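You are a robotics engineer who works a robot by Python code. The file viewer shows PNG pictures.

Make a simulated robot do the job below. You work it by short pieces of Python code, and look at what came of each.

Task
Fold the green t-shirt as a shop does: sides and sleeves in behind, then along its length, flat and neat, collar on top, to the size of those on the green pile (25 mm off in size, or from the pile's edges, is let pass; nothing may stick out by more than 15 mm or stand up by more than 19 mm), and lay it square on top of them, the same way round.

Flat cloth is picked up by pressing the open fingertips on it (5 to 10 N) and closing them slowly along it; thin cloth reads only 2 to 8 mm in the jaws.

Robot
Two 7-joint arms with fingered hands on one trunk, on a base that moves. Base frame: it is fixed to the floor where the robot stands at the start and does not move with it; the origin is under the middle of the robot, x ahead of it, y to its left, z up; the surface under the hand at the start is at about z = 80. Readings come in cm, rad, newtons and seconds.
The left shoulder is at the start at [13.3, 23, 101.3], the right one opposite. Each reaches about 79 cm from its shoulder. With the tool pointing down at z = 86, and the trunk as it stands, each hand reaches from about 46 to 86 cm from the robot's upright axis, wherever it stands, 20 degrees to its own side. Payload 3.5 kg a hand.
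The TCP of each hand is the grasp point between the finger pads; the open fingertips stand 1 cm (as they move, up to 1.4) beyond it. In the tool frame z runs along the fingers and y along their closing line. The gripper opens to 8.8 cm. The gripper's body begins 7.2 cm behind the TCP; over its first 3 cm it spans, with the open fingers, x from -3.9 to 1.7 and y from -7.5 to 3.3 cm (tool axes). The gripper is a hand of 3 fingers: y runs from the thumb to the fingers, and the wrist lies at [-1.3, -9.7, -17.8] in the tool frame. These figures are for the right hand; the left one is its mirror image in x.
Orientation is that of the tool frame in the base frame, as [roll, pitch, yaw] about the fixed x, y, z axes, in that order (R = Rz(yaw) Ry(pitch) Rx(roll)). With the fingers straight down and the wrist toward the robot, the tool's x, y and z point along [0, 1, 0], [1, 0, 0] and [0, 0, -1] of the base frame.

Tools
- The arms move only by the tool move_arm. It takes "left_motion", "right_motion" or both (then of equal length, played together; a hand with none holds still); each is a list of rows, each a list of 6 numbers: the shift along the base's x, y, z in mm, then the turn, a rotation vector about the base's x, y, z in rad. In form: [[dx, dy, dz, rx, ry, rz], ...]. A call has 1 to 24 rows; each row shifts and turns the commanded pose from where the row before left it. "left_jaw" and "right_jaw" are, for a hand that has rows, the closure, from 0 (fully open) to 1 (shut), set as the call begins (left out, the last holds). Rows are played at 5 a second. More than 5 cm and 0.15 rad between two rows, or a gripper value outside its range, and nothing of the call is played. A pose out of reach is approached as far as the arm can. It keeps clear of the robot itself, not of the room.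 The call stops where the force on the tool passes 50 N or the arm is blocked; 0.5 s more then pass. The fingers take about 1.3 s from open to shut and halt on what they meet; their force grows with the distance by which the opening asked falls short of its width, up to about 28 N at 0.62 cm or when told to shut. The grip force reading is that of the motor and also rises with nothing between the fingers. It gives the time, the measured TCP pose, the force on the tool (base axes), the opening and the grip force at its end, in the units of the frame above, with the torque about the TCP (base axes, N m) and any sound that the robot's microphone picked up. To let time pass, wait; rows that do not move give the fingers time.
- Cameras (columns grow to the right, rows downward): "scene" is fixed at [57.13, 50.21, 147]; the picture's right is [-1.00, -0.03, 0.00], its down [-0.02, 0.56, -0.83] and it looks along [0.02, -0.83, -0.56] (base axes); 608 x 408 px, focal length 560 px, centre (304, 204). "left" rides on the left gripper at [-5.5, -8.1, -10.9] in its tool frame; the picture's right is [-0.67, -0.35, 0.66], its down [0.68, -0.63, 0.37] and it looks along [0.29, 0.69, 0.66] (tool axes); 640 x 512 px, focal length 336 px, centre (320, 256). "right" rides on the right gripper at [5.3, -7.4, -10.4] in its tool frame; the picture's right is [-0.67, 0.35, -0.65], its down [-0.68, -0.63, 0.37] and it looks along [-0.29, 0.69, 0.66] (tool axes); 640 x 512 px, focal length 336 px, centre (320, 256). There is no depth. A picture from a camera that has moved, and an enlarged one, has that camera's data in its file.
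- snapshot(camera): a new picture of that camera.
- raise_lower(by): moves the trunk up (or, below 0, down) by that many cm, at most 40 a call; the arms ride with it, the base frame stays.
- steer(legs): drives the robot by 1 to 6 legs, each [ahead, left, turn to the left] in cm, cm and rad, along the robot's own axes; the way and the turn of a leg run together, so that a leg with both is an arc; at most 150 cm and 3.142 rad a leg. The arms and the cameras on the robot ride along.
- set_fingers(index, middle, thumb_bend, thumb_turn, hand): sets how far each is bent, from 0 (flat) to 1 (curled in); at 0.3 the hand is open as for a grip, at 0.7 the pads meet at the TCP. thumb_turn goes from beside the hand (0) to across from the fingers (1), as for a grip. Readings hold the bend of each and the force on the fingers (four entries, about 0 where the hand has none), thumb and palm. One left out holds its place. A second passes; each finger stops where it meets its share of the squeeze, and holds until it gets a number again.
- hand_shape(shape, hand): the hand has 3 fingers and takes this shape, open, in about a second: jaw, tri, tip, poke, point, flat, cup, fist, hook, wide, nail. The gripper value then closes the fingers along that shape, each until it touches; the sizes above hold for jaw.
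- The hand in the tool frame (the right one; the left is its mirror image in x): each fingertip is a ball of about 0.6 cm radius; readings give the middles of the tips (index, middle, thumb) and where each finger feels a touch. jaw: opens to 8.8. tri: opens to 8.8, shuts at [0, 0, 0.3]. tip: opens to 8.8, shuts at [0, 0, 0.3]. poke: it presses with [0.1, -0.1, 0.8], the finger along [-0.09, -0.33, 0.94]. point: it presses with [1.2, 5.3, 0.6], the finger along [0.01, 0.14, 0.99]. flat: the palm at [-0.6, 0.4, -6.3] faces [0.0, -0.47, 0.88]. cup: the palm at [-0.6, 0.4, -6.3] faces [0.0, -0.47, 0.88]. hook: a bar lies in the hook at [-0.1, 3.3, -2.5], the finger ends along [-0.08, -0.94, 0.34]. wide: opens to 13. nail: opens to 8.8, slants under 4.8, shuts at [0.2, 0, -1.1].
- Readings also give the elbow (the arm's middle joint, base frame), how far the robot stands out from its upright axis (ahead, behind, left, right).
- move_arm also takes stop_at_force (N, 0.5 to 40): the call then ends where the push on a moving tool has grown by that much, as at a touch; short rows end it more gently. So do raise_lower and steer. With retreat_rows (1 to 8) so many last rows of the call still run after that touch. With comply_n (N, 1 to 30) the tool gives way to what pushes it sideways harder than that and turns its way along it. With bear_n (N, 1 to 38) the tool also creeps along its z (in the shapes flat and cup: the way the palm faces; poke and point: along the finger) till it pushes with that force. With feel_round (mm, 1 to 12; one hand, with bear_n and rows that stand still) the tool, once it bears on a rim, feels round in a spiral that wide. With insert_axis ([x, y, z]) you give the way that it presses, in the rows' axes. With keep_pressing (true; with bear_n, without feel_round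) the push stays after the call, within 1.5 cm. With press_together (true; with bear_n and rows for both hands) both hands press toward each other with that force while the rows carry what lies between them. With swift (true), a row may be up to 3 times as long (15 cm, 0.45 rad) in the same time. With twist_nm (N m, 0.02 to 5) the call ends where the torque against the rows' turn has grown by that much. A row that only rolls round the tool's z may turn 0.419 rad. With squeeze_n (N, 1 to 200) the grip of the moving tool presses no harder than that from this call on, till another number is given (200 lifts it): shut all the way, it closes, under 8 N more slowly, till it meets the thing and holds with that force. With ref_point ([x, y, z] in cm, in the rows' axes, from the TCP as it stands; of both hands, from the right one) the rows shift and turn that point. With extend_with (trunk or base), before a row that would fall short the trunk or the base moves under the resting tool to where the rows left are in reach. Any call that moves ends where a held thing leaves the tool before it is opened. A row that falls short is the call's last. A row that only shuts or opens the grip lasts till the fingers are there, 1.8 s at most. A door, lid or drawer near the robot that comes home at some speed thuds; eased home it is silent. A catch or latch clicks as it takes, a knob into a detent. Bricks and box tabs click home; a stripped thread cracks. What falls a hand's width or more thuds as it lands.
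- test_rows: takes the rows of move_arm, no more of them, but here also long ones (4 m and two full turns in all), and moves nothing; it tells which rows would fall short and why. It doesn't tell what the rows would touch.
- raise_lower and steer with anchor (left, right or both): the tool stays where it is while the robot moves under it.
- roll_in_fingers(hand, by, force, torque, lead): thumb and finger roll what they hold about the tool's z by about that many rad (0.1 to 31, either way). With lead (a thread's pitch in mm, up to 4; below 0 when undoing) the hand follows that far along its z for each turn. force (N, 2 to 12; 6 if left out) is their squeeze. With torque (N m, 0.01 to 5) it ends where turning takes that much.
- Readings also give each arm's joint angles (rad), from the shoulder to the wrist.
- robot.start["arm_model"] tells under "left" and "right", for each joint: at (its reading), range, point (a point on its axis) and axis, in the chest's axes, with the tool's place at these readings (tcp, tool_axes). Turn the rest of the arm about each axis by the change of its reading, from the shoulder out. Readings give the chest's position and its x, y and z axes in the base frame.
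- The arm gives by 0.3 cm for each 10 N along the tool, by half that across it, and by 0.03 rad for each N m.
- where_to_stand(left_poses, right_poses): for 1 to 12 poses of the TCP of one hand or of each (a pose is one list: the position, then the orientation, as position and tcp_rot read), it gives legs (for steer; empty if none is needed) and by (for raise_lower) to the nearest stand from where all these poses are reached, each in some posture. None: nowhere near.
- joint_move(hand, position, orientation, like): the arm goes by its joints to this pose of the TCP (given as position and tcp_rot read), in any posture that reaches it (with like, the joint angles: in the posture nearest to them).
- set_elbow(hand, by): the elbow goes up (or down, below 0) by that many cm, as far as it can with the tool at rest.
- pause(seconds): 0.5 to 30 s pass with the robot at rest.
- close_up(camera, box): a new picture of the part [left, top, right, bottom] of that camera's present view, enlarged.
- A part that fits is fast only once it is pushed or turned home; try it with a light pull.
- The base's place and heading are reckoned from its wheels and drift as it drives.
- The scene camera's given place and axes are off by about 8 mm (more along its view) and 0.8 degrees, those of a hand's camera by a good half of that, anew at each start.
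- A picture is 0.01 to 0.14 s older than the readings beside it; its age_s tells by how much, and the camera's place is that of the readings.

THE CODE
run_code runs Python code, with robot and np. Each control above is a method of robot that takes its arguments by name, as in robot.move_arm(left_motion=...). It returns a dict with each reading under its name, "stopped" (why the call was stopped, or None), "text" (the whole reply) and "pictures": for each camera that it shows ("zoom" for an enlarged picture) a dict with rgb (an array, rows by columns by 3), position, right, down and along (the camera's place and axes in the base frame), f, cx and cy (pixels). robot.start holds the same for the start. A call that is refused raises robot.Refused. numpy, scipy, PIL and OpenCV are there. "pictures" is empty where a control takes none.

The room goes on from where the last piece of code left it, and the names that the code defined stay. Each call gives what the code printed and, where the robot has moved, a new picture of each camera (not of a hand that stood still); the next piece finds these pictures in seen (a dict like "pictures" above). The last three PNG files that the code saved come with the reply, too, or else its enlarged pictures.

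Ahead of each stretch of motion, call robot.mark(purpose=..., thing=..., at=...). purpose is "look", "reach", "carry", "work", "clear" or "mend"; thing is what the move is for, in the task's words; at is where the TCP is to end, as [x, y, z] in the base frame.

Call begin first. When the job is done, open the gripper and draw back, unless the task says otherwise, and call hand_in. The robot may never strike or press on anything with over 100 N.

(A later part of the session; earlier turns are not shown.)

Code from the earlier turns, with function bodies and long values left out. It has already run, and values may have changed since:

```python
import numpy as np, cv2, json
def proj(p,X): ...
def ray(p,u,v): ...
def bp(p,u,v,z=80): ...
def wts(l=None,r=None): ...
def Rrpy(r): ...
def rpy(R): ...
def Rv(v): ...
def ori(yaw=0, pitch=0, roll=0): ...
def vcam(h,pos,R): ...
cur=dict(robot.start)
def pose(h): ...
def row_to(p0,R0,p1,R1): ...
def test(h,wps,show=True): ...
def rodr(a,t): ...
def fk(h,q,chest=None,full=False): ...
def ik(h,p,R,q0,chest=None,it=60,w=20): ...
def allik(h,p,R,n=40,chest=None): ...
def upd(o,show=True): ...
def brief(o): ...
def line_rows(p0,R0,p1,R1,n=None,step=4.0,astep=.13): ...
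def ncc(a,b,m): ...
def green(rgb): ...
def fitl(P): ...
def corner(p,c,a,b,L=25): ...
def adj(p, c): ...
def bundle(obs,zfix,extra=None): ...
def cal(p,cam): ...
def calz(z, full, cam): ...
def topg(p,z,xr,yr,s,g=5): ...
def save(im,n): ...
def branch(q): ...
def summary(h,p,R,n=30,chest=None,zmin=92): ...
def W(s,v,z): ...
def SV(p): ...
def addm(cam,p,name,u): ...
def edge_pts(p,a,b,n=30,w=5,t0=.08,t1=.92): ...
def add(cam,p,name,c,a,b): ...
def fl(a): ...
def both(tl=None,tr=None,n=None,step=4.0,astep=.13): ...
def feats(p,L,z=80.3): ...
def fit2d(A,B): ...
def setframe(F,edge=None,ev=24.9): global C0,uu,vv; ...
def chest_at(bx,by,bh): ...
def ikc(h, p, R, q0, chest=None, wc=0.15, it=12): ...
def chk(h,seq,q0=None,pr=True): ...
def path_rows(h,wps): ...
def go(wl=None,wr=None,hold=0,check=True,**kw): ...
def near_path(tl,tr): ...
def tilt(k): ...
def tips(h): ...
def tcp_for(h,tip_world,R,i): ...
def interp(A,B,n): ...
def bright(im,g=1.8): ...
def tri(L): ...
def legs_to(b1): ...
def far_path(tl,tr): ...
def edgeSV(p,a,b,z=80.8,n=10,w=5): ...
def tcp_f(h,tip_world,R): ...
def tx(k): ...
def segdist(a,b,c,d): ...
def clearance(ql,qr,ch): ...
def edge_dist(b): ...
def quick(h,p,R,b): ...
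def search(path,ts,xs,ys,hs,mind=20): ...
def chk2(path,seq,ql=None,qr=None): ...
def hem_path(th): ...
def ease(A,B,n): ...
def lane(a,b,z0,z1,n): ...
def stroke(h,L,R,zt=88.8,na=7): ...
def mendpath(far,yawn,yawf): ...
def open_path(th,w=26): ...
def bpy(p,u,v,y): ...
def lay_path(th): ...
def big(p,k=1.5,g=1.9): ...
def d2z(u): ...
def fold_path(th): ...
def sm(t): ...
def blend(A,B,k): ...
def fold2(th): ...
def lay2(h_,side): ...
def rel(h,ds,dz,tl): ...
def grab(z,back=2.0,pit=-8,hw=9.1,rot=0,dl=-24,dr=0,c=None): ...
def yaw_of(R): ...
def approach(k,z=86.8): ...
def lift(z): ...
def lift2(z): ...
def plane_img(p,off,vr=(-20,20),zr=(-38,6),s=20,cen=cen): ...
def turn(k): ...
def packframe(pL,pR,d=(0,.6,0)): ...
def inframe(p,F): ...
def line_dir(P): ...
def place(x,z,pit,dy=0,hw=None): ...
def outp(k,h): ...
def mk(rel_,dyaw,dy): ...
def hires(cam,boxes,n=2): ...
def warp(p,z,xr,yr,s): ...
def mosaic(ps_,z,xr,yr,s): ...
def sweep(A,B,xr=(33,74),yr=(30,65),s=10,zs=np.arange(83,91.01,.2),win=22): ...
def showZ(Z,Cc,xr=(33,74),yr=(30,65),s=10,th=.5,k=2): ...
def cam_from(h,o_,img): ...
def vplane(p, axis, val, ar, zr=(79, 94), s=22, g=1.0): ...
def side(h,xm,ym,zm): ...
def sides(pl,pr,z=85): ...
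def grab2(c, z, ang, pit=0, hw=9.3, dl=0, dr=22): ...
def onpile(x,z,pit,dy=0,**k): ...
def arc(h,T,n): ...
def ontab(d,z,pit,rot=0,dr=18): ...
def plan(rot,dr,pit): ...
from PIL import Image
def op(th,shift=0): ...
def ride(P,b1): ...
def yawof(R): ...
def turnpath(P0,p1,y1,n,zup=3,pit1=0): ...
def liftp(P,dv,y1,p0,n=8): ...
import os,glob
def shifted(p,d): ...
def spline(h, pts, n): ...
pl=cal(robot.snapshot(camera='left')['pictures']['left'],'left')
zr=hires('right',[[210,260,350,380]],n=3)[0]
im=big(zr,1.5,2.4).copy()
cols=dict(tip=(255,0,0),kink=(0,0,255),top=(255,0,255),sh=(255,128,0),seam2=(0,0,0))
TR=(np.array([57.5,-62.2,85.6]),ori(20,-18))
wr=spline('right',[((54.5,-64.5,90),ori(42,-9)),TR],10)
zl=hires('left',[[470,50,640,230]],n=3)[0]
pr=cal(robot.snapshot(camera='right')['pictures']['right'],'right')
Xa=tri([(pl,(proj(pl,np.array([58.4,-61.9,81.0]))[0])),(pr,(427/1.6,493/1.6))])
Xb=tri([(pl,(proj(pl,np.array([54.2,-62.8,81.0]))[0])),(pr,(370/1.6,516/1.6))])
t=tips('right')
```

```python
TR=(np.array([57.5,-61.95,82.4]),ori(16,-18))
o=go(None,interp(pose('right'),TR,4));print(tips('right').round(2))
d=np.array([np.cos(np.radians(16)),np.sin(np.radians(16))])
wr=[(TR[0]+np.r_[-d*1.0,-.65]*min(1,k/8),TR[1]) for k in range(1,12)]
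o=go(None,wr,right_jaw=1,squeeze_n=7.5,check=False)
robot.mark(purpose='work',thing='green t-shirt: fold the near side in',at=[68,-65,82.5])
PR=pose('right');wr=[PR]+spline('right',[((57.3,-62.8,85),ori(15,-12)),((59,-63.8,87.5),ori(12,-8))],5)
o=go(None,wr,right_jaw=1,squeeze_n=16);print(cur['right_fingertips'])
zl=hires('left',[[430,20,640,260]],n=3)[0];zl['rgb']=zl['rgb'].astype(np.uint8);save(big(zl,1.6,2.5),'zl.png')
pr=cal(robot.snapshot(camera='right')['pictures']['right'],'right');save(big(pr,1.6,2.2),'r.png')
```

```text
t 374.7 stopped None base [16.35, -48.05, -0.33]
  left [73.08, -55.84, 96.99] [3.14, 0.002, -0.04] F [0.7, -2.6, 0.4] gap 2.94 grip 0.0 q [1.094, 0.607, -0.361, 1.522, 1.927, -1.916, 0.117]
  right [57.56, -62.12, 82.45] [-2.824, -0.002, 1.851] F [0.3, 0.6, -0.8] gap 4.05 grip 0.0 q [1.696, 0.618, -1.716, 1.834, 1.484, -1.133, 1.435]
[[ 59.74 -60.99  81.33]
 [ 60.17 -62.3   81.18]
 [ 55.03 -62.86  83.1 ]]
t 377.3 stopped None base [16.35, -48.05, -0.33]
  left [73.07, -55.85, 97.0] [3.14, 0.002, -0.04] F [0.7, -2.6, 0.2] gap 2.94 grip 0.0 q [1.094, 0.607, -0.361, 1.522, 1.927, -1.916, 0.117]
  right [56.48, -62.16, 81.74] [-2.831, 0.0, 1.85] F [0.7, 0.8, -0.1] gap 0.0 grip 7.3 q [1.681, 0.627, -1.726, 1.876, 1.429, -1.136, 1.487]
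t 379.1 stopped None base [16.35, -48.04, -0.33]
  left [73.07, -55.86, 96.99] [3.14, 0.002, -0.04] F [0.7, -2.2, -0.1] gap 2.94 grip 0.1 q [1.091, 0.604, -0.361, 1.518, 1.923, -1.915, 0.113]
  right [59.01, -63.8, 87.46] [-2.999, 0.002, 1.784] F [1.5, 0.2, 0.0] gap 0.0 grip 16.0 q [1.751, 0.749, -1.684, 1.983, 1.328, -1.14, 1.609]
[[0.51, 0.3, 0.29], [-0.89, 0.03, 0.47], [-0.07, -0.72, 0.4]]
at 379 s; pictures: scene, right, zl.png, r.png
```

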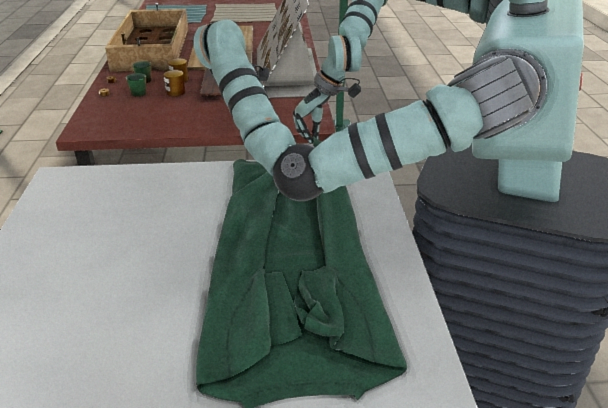

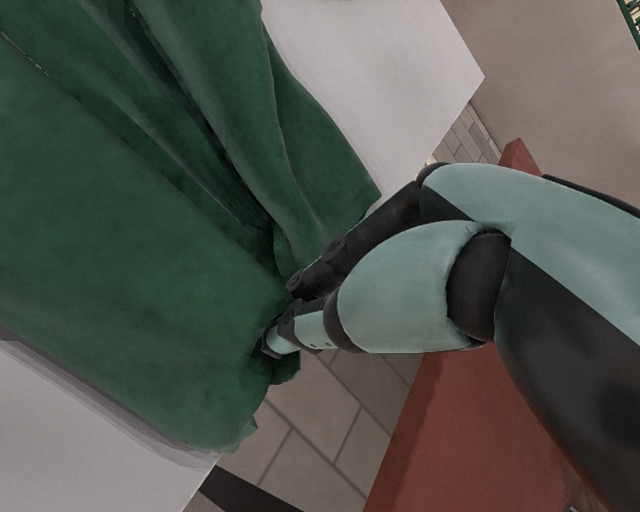

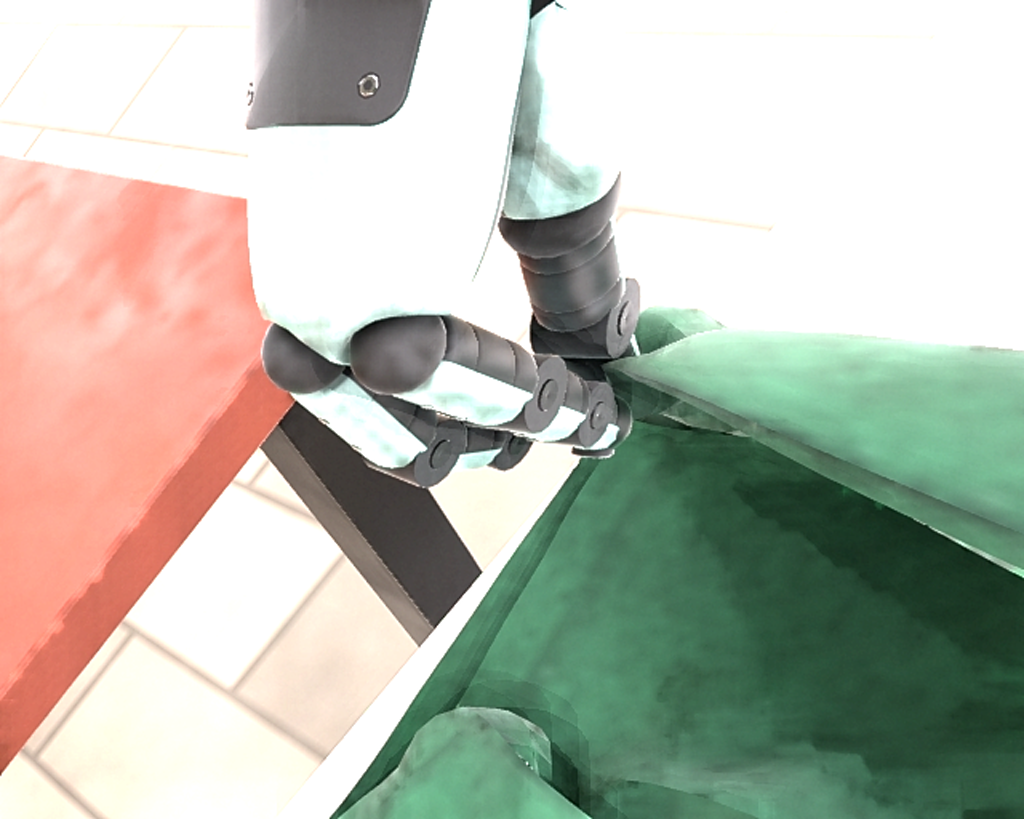

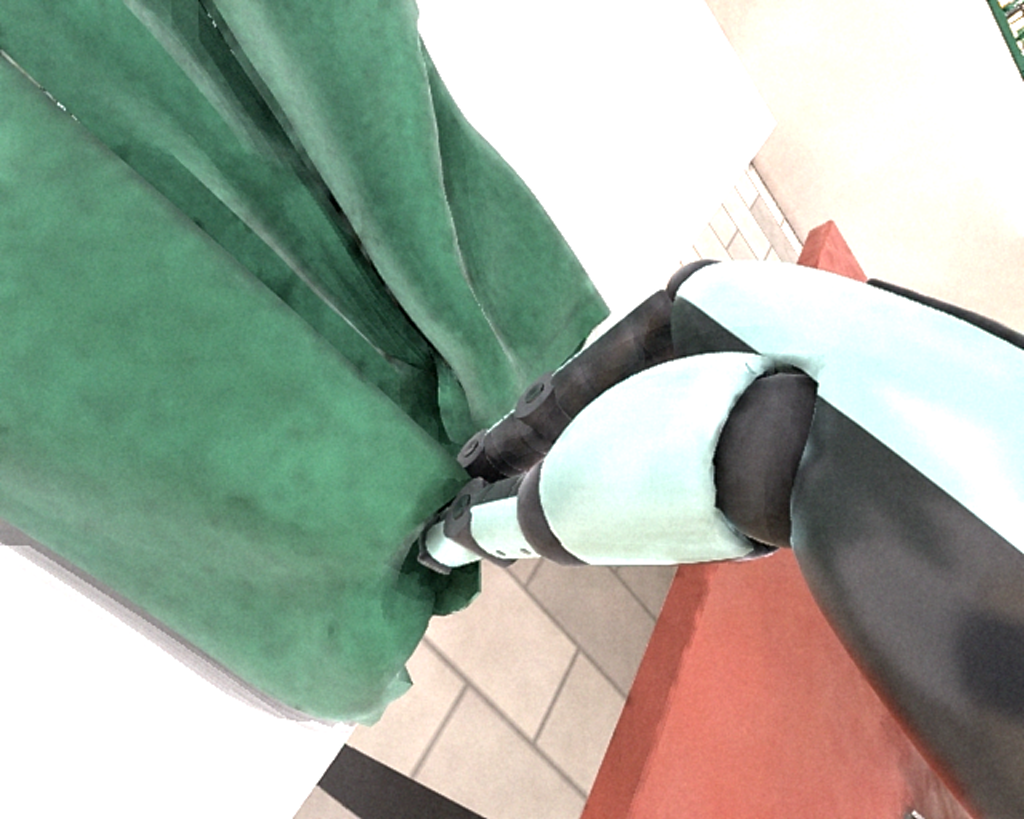

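```python
wr=spline('right',[((62,-64.2,87.8),ori(10,-6)),((65,-64.2,86.2),ori(8,-3)),((66.8,-64.0,83.4),ori(8,0))],8)
chk2(None,[(dict(left=pose('left'),right=w),cur['robot x, y, heading']) for w in wr[1::3]])
```

```text
[ 16.35 -48.04  -0.33] L err 0.0 m 0.92 [ 1.1  0.7 -0.4  1.5  1.9 -1.8  0.1] ez 102 | R err 0.0 m 0.62 [ 1.6  0.7 -1.6  1.9  1.3 -1.2  1.5] ez 115 | clear 15
 [ 16.35 -48.04  -0.33] L err 0.0 m 0.90 [ 1.1  0.7 -0.5  1.5  2.  -1.8  0.1] ez 103 | R err 0.0 m 0.74 [ 1.5  0.7 -1.5  1.8  1.2 -1.2  1.5] ez 111 | clear 13
 [ 16.35 -48.04  -0.33] L err 0.0 m 0.89 [ 1.2  0.7 -0.5  1.5  2.  -1.7  0. ] ez 104 | R err 0.0 m 0.83 [ 1.4  0.6 -1.4  1.7  1.1 -1.2  1.5] ez 107 | clear 13
at 379 s; pictures: none, as the robot has not moved
```

```python
wl=interp(pose('left'),(np.array([76,-46,100.]),ori(-100,0)),8)
o=go(wl,wr)
ps=cal(robot.snapshot(camera='scene')['pictures']['scene'],'scene');pl=cal(robot.snapshot(camera='left')['pictures']['left'],'left')
pr=cal(robot.snapshot(camera='right')['pictures']['right'],'right');save(big(pr,1.6,2.2),'r.png')
save(bright(topg(pl,81.2,(46,84),(-70,-36),22,2),2.3),'l.png');save(bright(topg(ps,81,(35,100),(-75,8),13),1.9),'top.png')
```

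```text
t 381.3 stopped None base [16.35, -48.05, -0.33]
  left [76.0, -45.96, 100.02] [3.142, -0.002, -0.173] F [-0.8, -3.9, -0.2] gap 2.94 grip 0.1 q [1.087, 0.81, -0.276, 1.438, 2.257, -2.098, -0.056]
  right [66.79, -63.97, 83.47] [3.138, 0.0, 1.71] F [1.3, 0.6, 0.2] gap 0.0 grip 16.4 q [1.616, 0.628, -1.655, 1.709, 1.082, -1.042, 1.607]
at 381 s; pictures: scene, right, left, r.png, l.png, top.png
```

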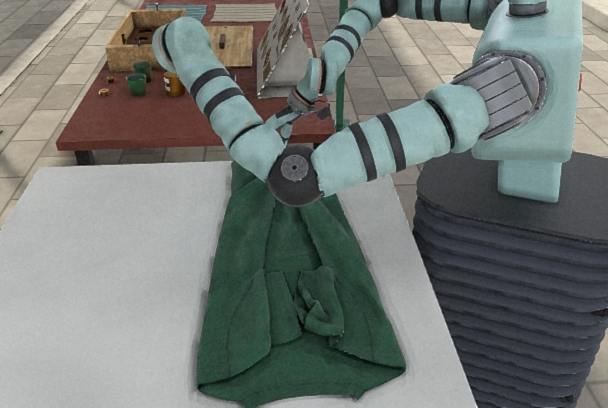

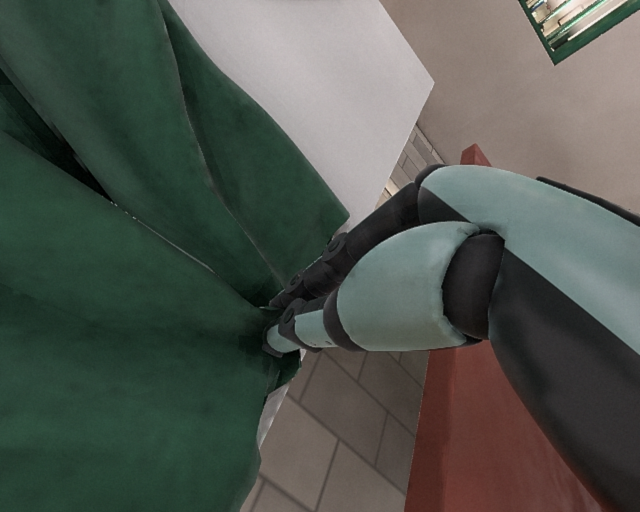

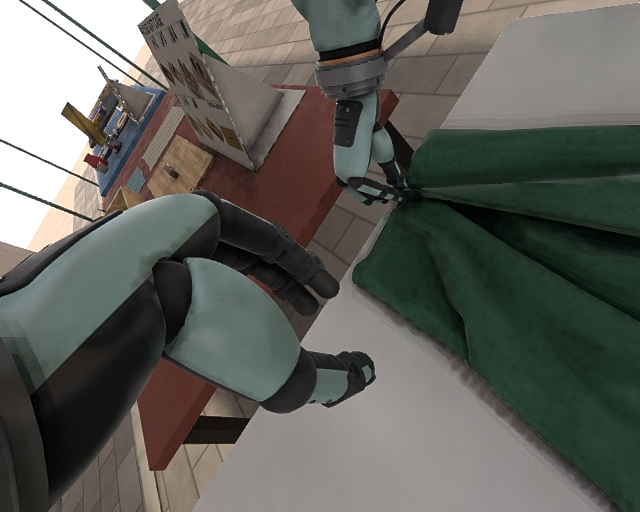

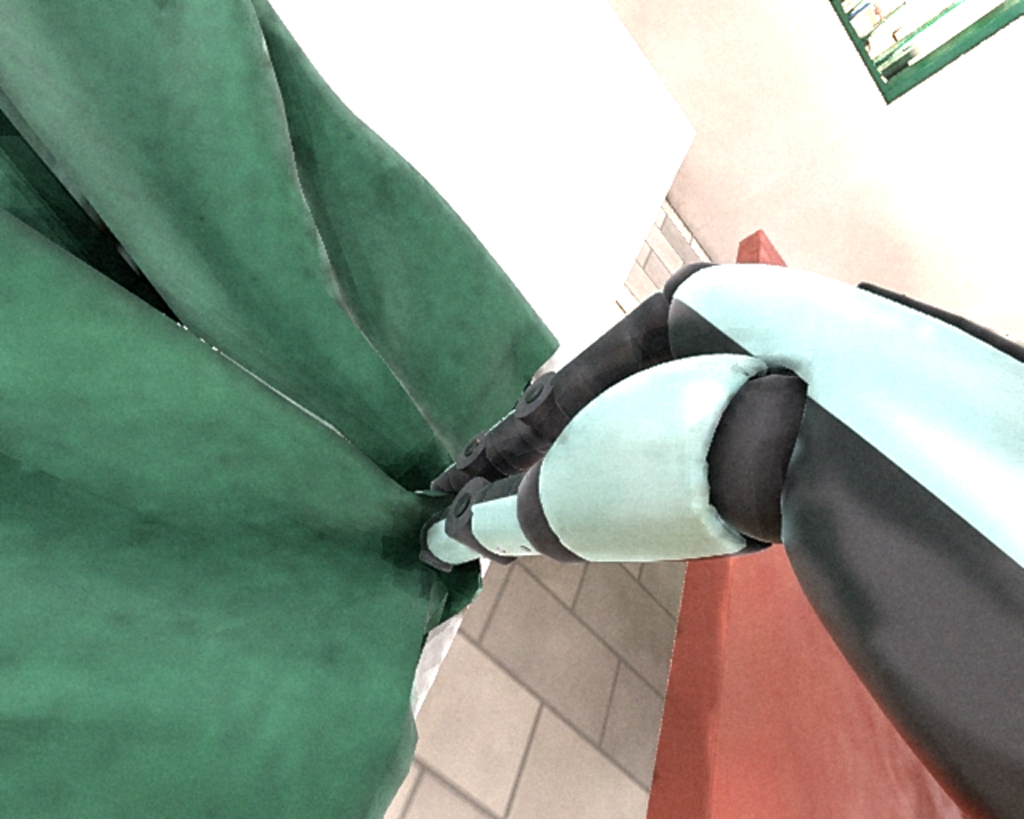

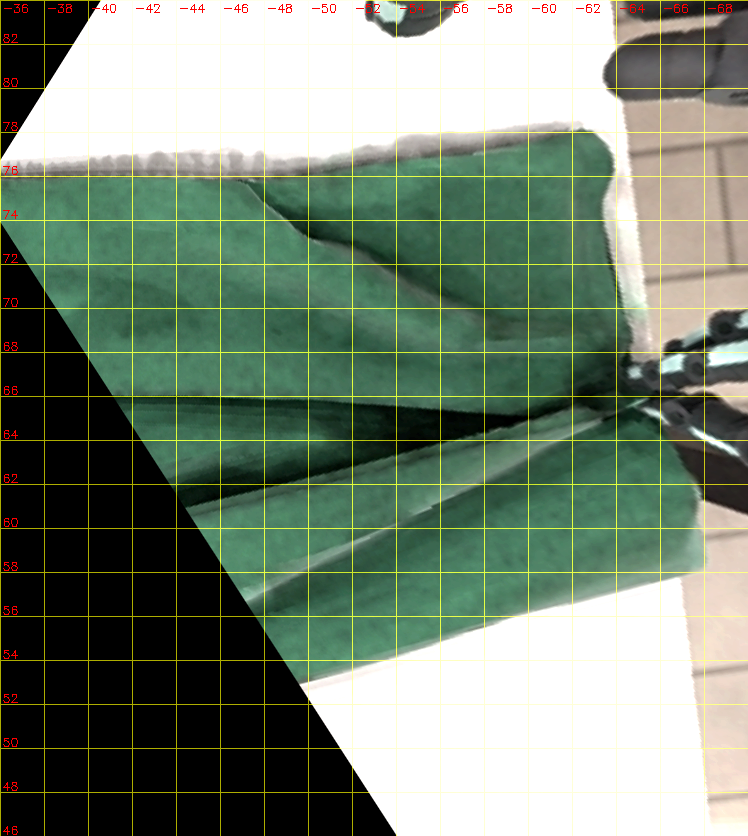

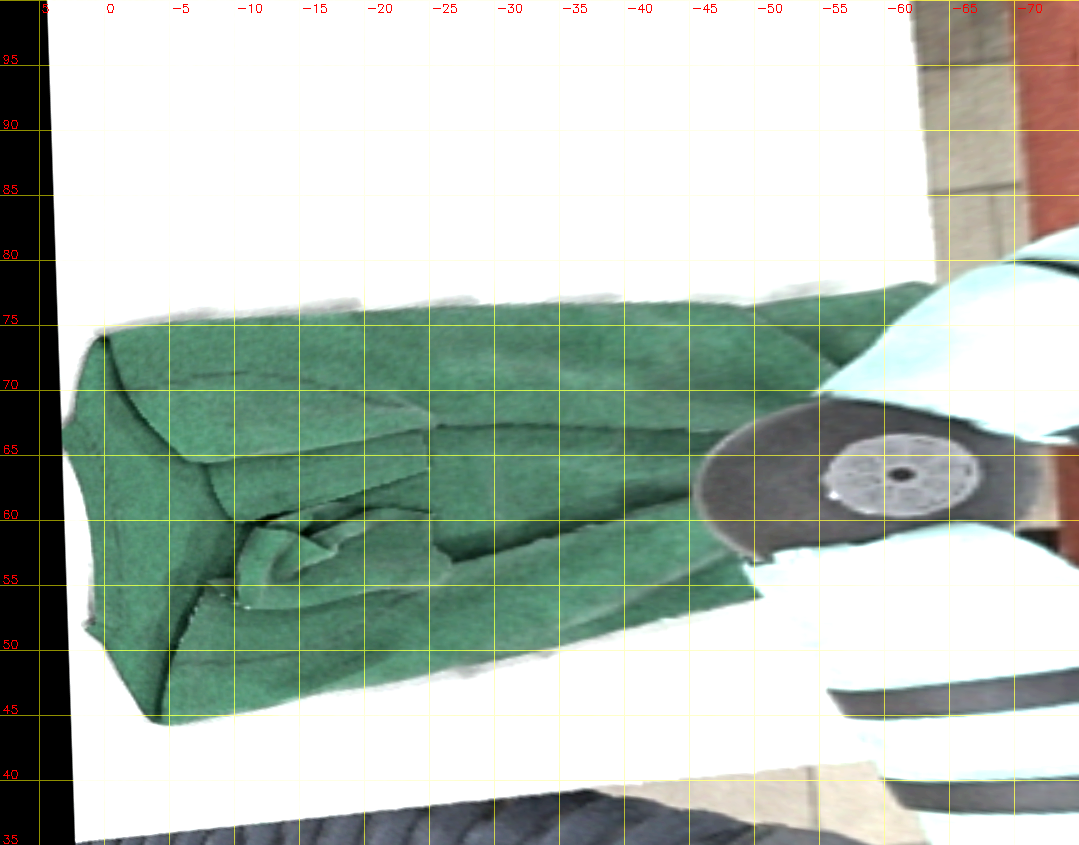

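```python
PR=pose('right')
o=go(None,interp(PR,(np.array([64.8,-63.8,82.7]),ori(8,0)),3))
robot.mark(purpose='clear',thing='green t-shirt near side',at=[62,-62,96])
PR=pose('right')
wr=[PR,PR,(PR[0]+np.array([.3,0,.3]),PR[1]),(PR[0]+np.array([.9,0,1.0]),PR[1]),(PR[0]+np.array([1.4,0,2.4]),PR[1]),(PR[0]+np.array([1.5,0,4.5]),PR[1])]
wr+=interp(wr[-1],(np.array([60,-61,96.]),ori(35,0)),6)
o=go(None,wr,right_jaw=.62)
pl=cal(robot.snapshot(camera='left')['pictures']['left'],'left');pr=cal(robot.snapshot(camera='right')['pictures']['right'],'right');save(big(pr,1.6,2.2),'r.png')
save(bright(topg(pl,81.2,(46,84),(-70,-36),22,2),2.3),'l.png')
zl=hires('left',[[340,90,560,330]],n=3)[0];zl['rgb']=zl['rgb'].astype(np.uint8);save(big(zl,1.6,2.5),'zl.png')
```

```text
t 382.3 stopped None base [16.35, -48.05, -0.33]
  left [76.03, -45.98, 100.02] [-3.14, -0.002, -0.171] F [-0.8, -3.4, -0.1] gap 2.94 grip 0.0 q [1.089, 0.81, -0.276, 1.435, 2.255, -2.1, -0.056]
  right [64.8, -63.82, 82.67] [3.138, -0.002, 1.712] F [2.6, -0.5, -0.3] gap 0.0 grip 15.7 q [1.588, 0.649, -1.658, 1.787, 1.028, -1.087, 1.681]
t 385.8 stopped None base [16.35, -48.05, -0.33]
  left [76.0, -45.99, 100.03] [-3.14, -0.002, -0.171] F [-0.9, -3.1, -0.2] gap 2.94 grip 0.0 q [1.087, 0.806, -0.276, 1.433, 2.253, -2.098, -0.059]
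  right [60.01, -60.99, 96.03] [-3.135, 0.002, 2.176] F [0.5, 0.0, -1.7] gap 3.33 grip 0.0 q [1.847, 0.85, -1.567, 2.009, 1.482, -0.923, 1.066]
at 386 s; pictures: scene, right, r.png, l.png, zl.png
```

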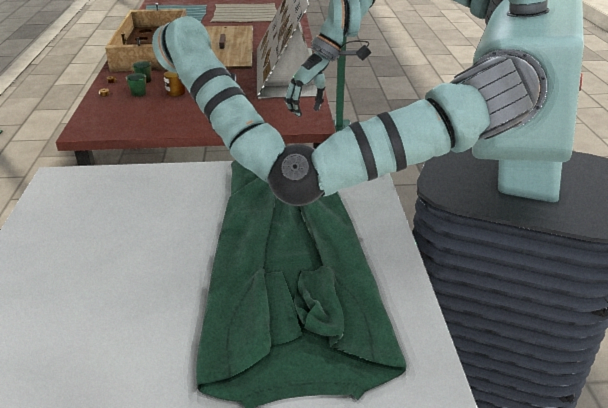

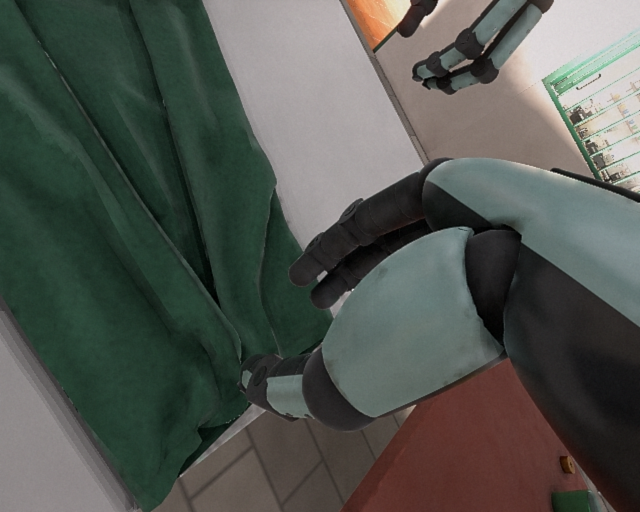

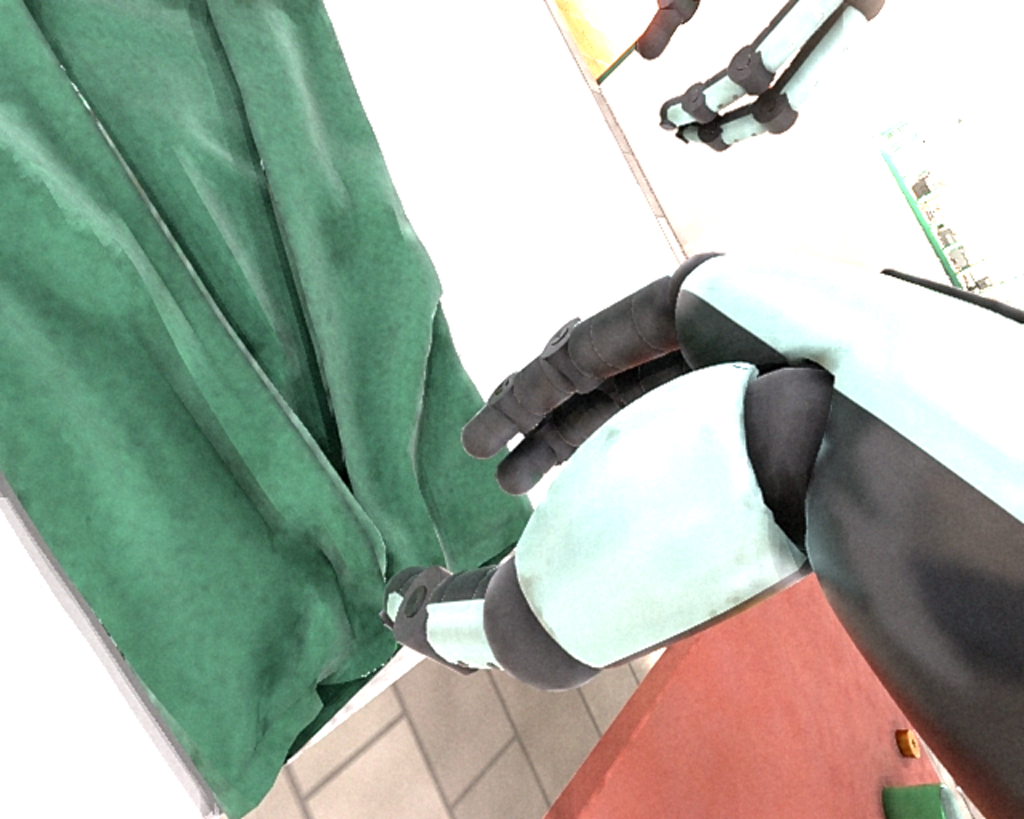

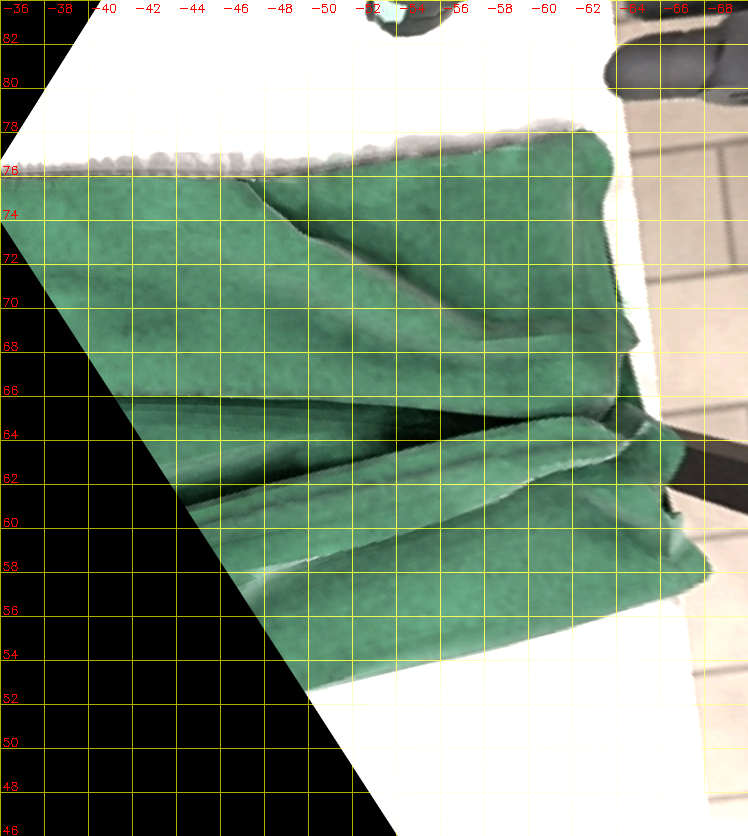

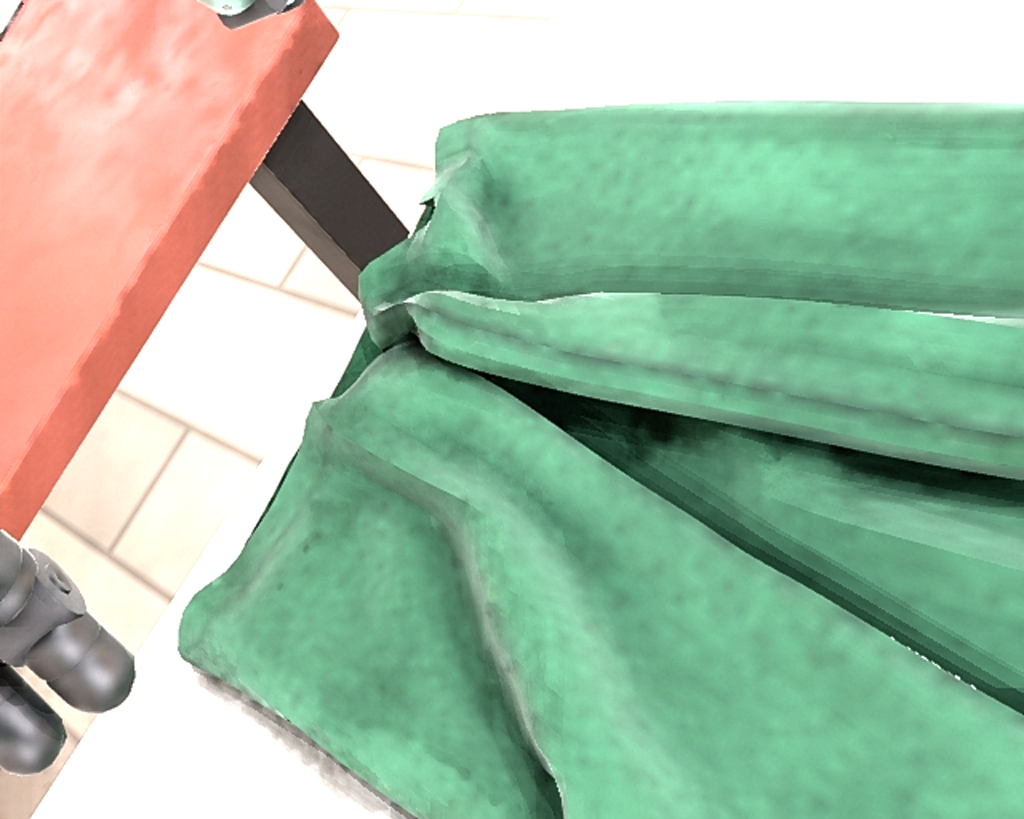

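```python
zsA=hires('scene',[[235,255,375,365]],n=5)[0];zsA['rgb']=zsA['rgb'].astype(np.uint8);save(big(zsA,1.8,2.2),'zs.png')
zsB=hires('scene',[[185,245,425,408]],n=4)[0];zsB['rgb']=zsB['rgb'].astype(np.uint8)
save(bright(topg(zsB,81.3,(41,79),(-32,6),24,2),2.1),'top.png')
```

```text
at 386 s; pictures: zs.png, top.png
```

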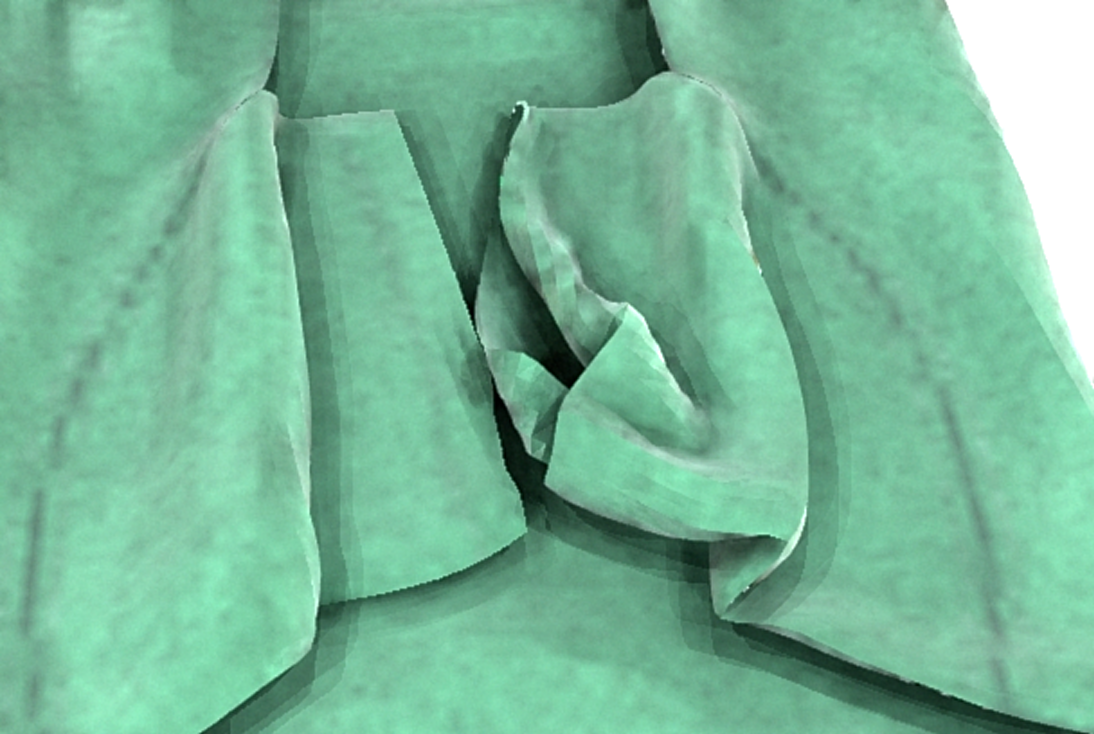

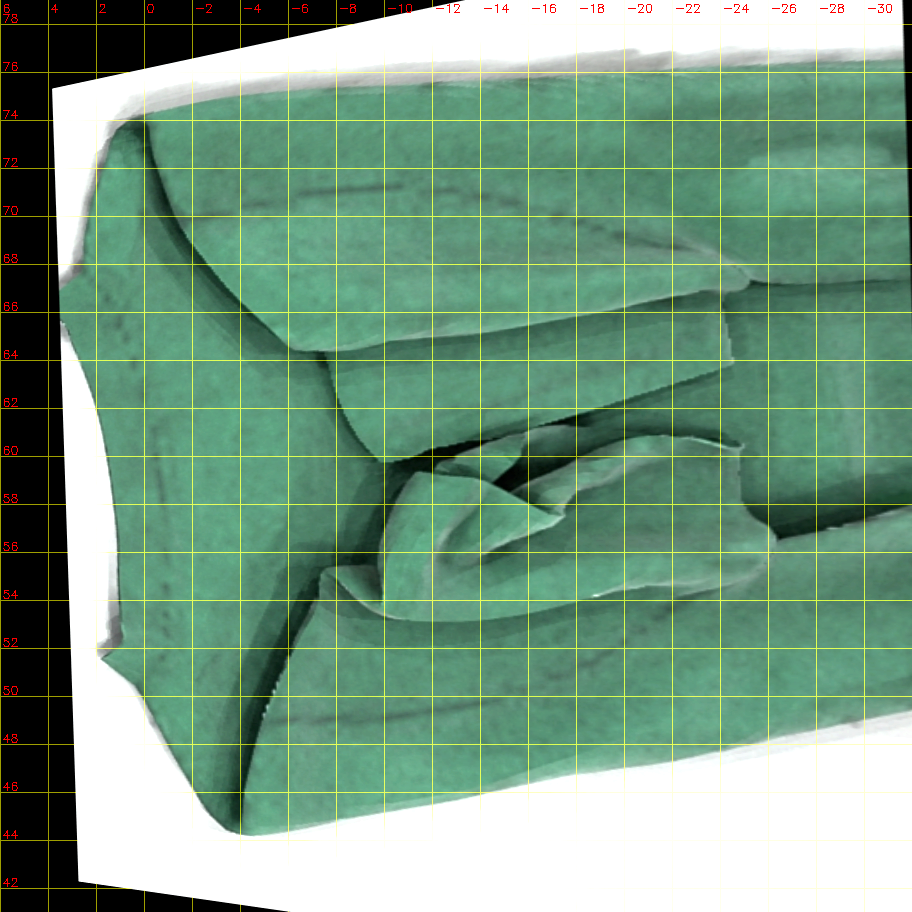

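```python
allf=sorted(glob.glob('pics/*.png'));print([f[5:-4] for f in allf if 392<int(f[5:8])<560])
def sheet(names,cols=3,w=480,g=1.9,out='sheet.png'):
    ims=[]
    for n in names:
        im=np.array(Image.open('pics/'+n+'.png').convert('RGB'));im=cv2.resize(bright(im,g),(w,int(w*.8)));cv2.putText(im,n,(3,14),0,.5,(255,0,0),1);ims.append(im)
    while len(ims)%cols: ims.append(np.zeros_like(ims[0]))
    save(np.vstack([np.hstack(ims[i:i+cols]) for i in range(0,len(ims),cols)]),out)
sheet(['397_scene','406_scene','407_scene','414_left','420_left','425_left','433_left','438_left','442_left'])
```

```text
['393_left', '393_right', '393_scene', '396_zoom', '397_left', '397_right', '397_scene', '398_zoom', '399_left', '400_right', '403_zoom', '404_left', '405_right', '406_left', '406_right', '406_scene', '407_scene', '408_zoom', '409_zoom', '410_zoom', '412_left', '413_right', '414_left', '414_right', '414_scene', '415_zoom', '416_zoom', '420_left', '420_right', '420_scene', '423_left', '424_right', '425_left', '425_right', '425_scene', '426_zoom', '427_zoom', '430_left', '431_right', '432_zoom', '433_left', '433_right', '433_scene', '436_left', '437_right', '438_left', '438_right', '438_scene', '440_left', '440_right', '440_scene', '442_left', '442_right', '442_scene', '451_left', '451_right', '451_scene', '454_left', '455_right', '456_left', '456_right', '456_scene', '457_zoom', '458_zoom', '459_zoom', '460_zoom', '461_zoom', '462_zoom', '463_zoom', '464_zoom', '465_zoom', '466_zoom', '467_zoom', '468_zoom', '471_left', '472_right', '473_left', '473_right', '473_scene', '474_zoom', '475_zoom', '476_zoom', '477_zoom', '478_zoom', '479_zoom', '480_zoom', '481_zoom', '482_zoom', '483_zoom', '484_zoom', '485_zoom', '488_left', '489_right', '490_left', '490_right', '490_scene',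 '491_zoom', '492_zoom', '493_zoom', '494_zoom', '495_zoom', '496_zoom', '497_zoom', '498_zoom', '499_zoom', '500_zoom', '501_zoom', '502_zoom', '504_left', '505_right', '506_left', '506_right', '506_scene', '510_left', '511_right', '512_left', '512_right', '512_scene', '516_zoom', '517_zoom', '518_left', '518_right', '518_scene', '521_left', '521_right', '521_scene', '523_scene', '524_left', '524_right', '524_scene', '526_left', '526_right', '526_scene', '532_left', '532_right', '532_scene', '534_left', '534_right', '534_scene', '541_left', '541_right', '541_scene', '544_left', '544_right', '544_scene', '547_left', '547_right', '547_scene', '552_scene', '553_left', '553_right', '553_scene', '554_zoom', '555_zoom', '556_zoom', '557_scene', '558_zoom', '559_zoom']
at 386 s; pictures: sheet.png
```

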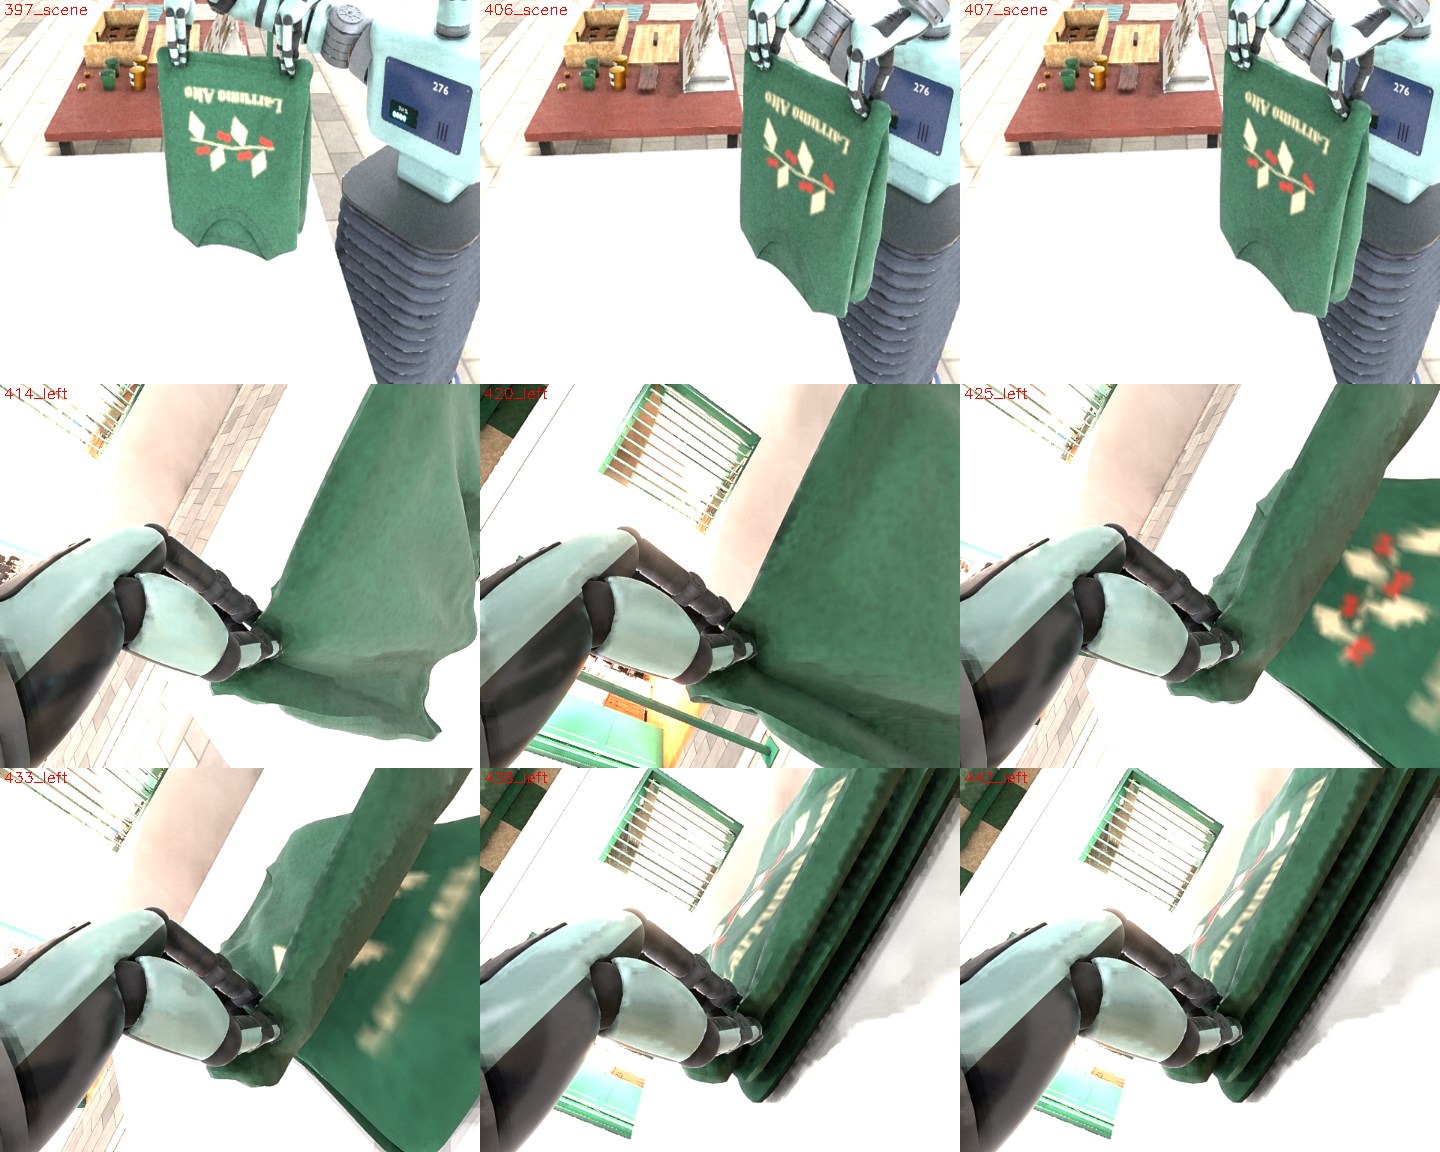

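```python
sheet(['456_left','456_right','473_left','473_right','490_left','490_right'],cols=2,w=640,out='sheet.png')
sheet(['524_scene','526_scene','532_scene','534_scene','541_scene','544_scene'],cols=2,w=640,g=1.6,out='sheet2.png')
```

```text
at 386 s; pictures: sheet.png, sheet2.png
```

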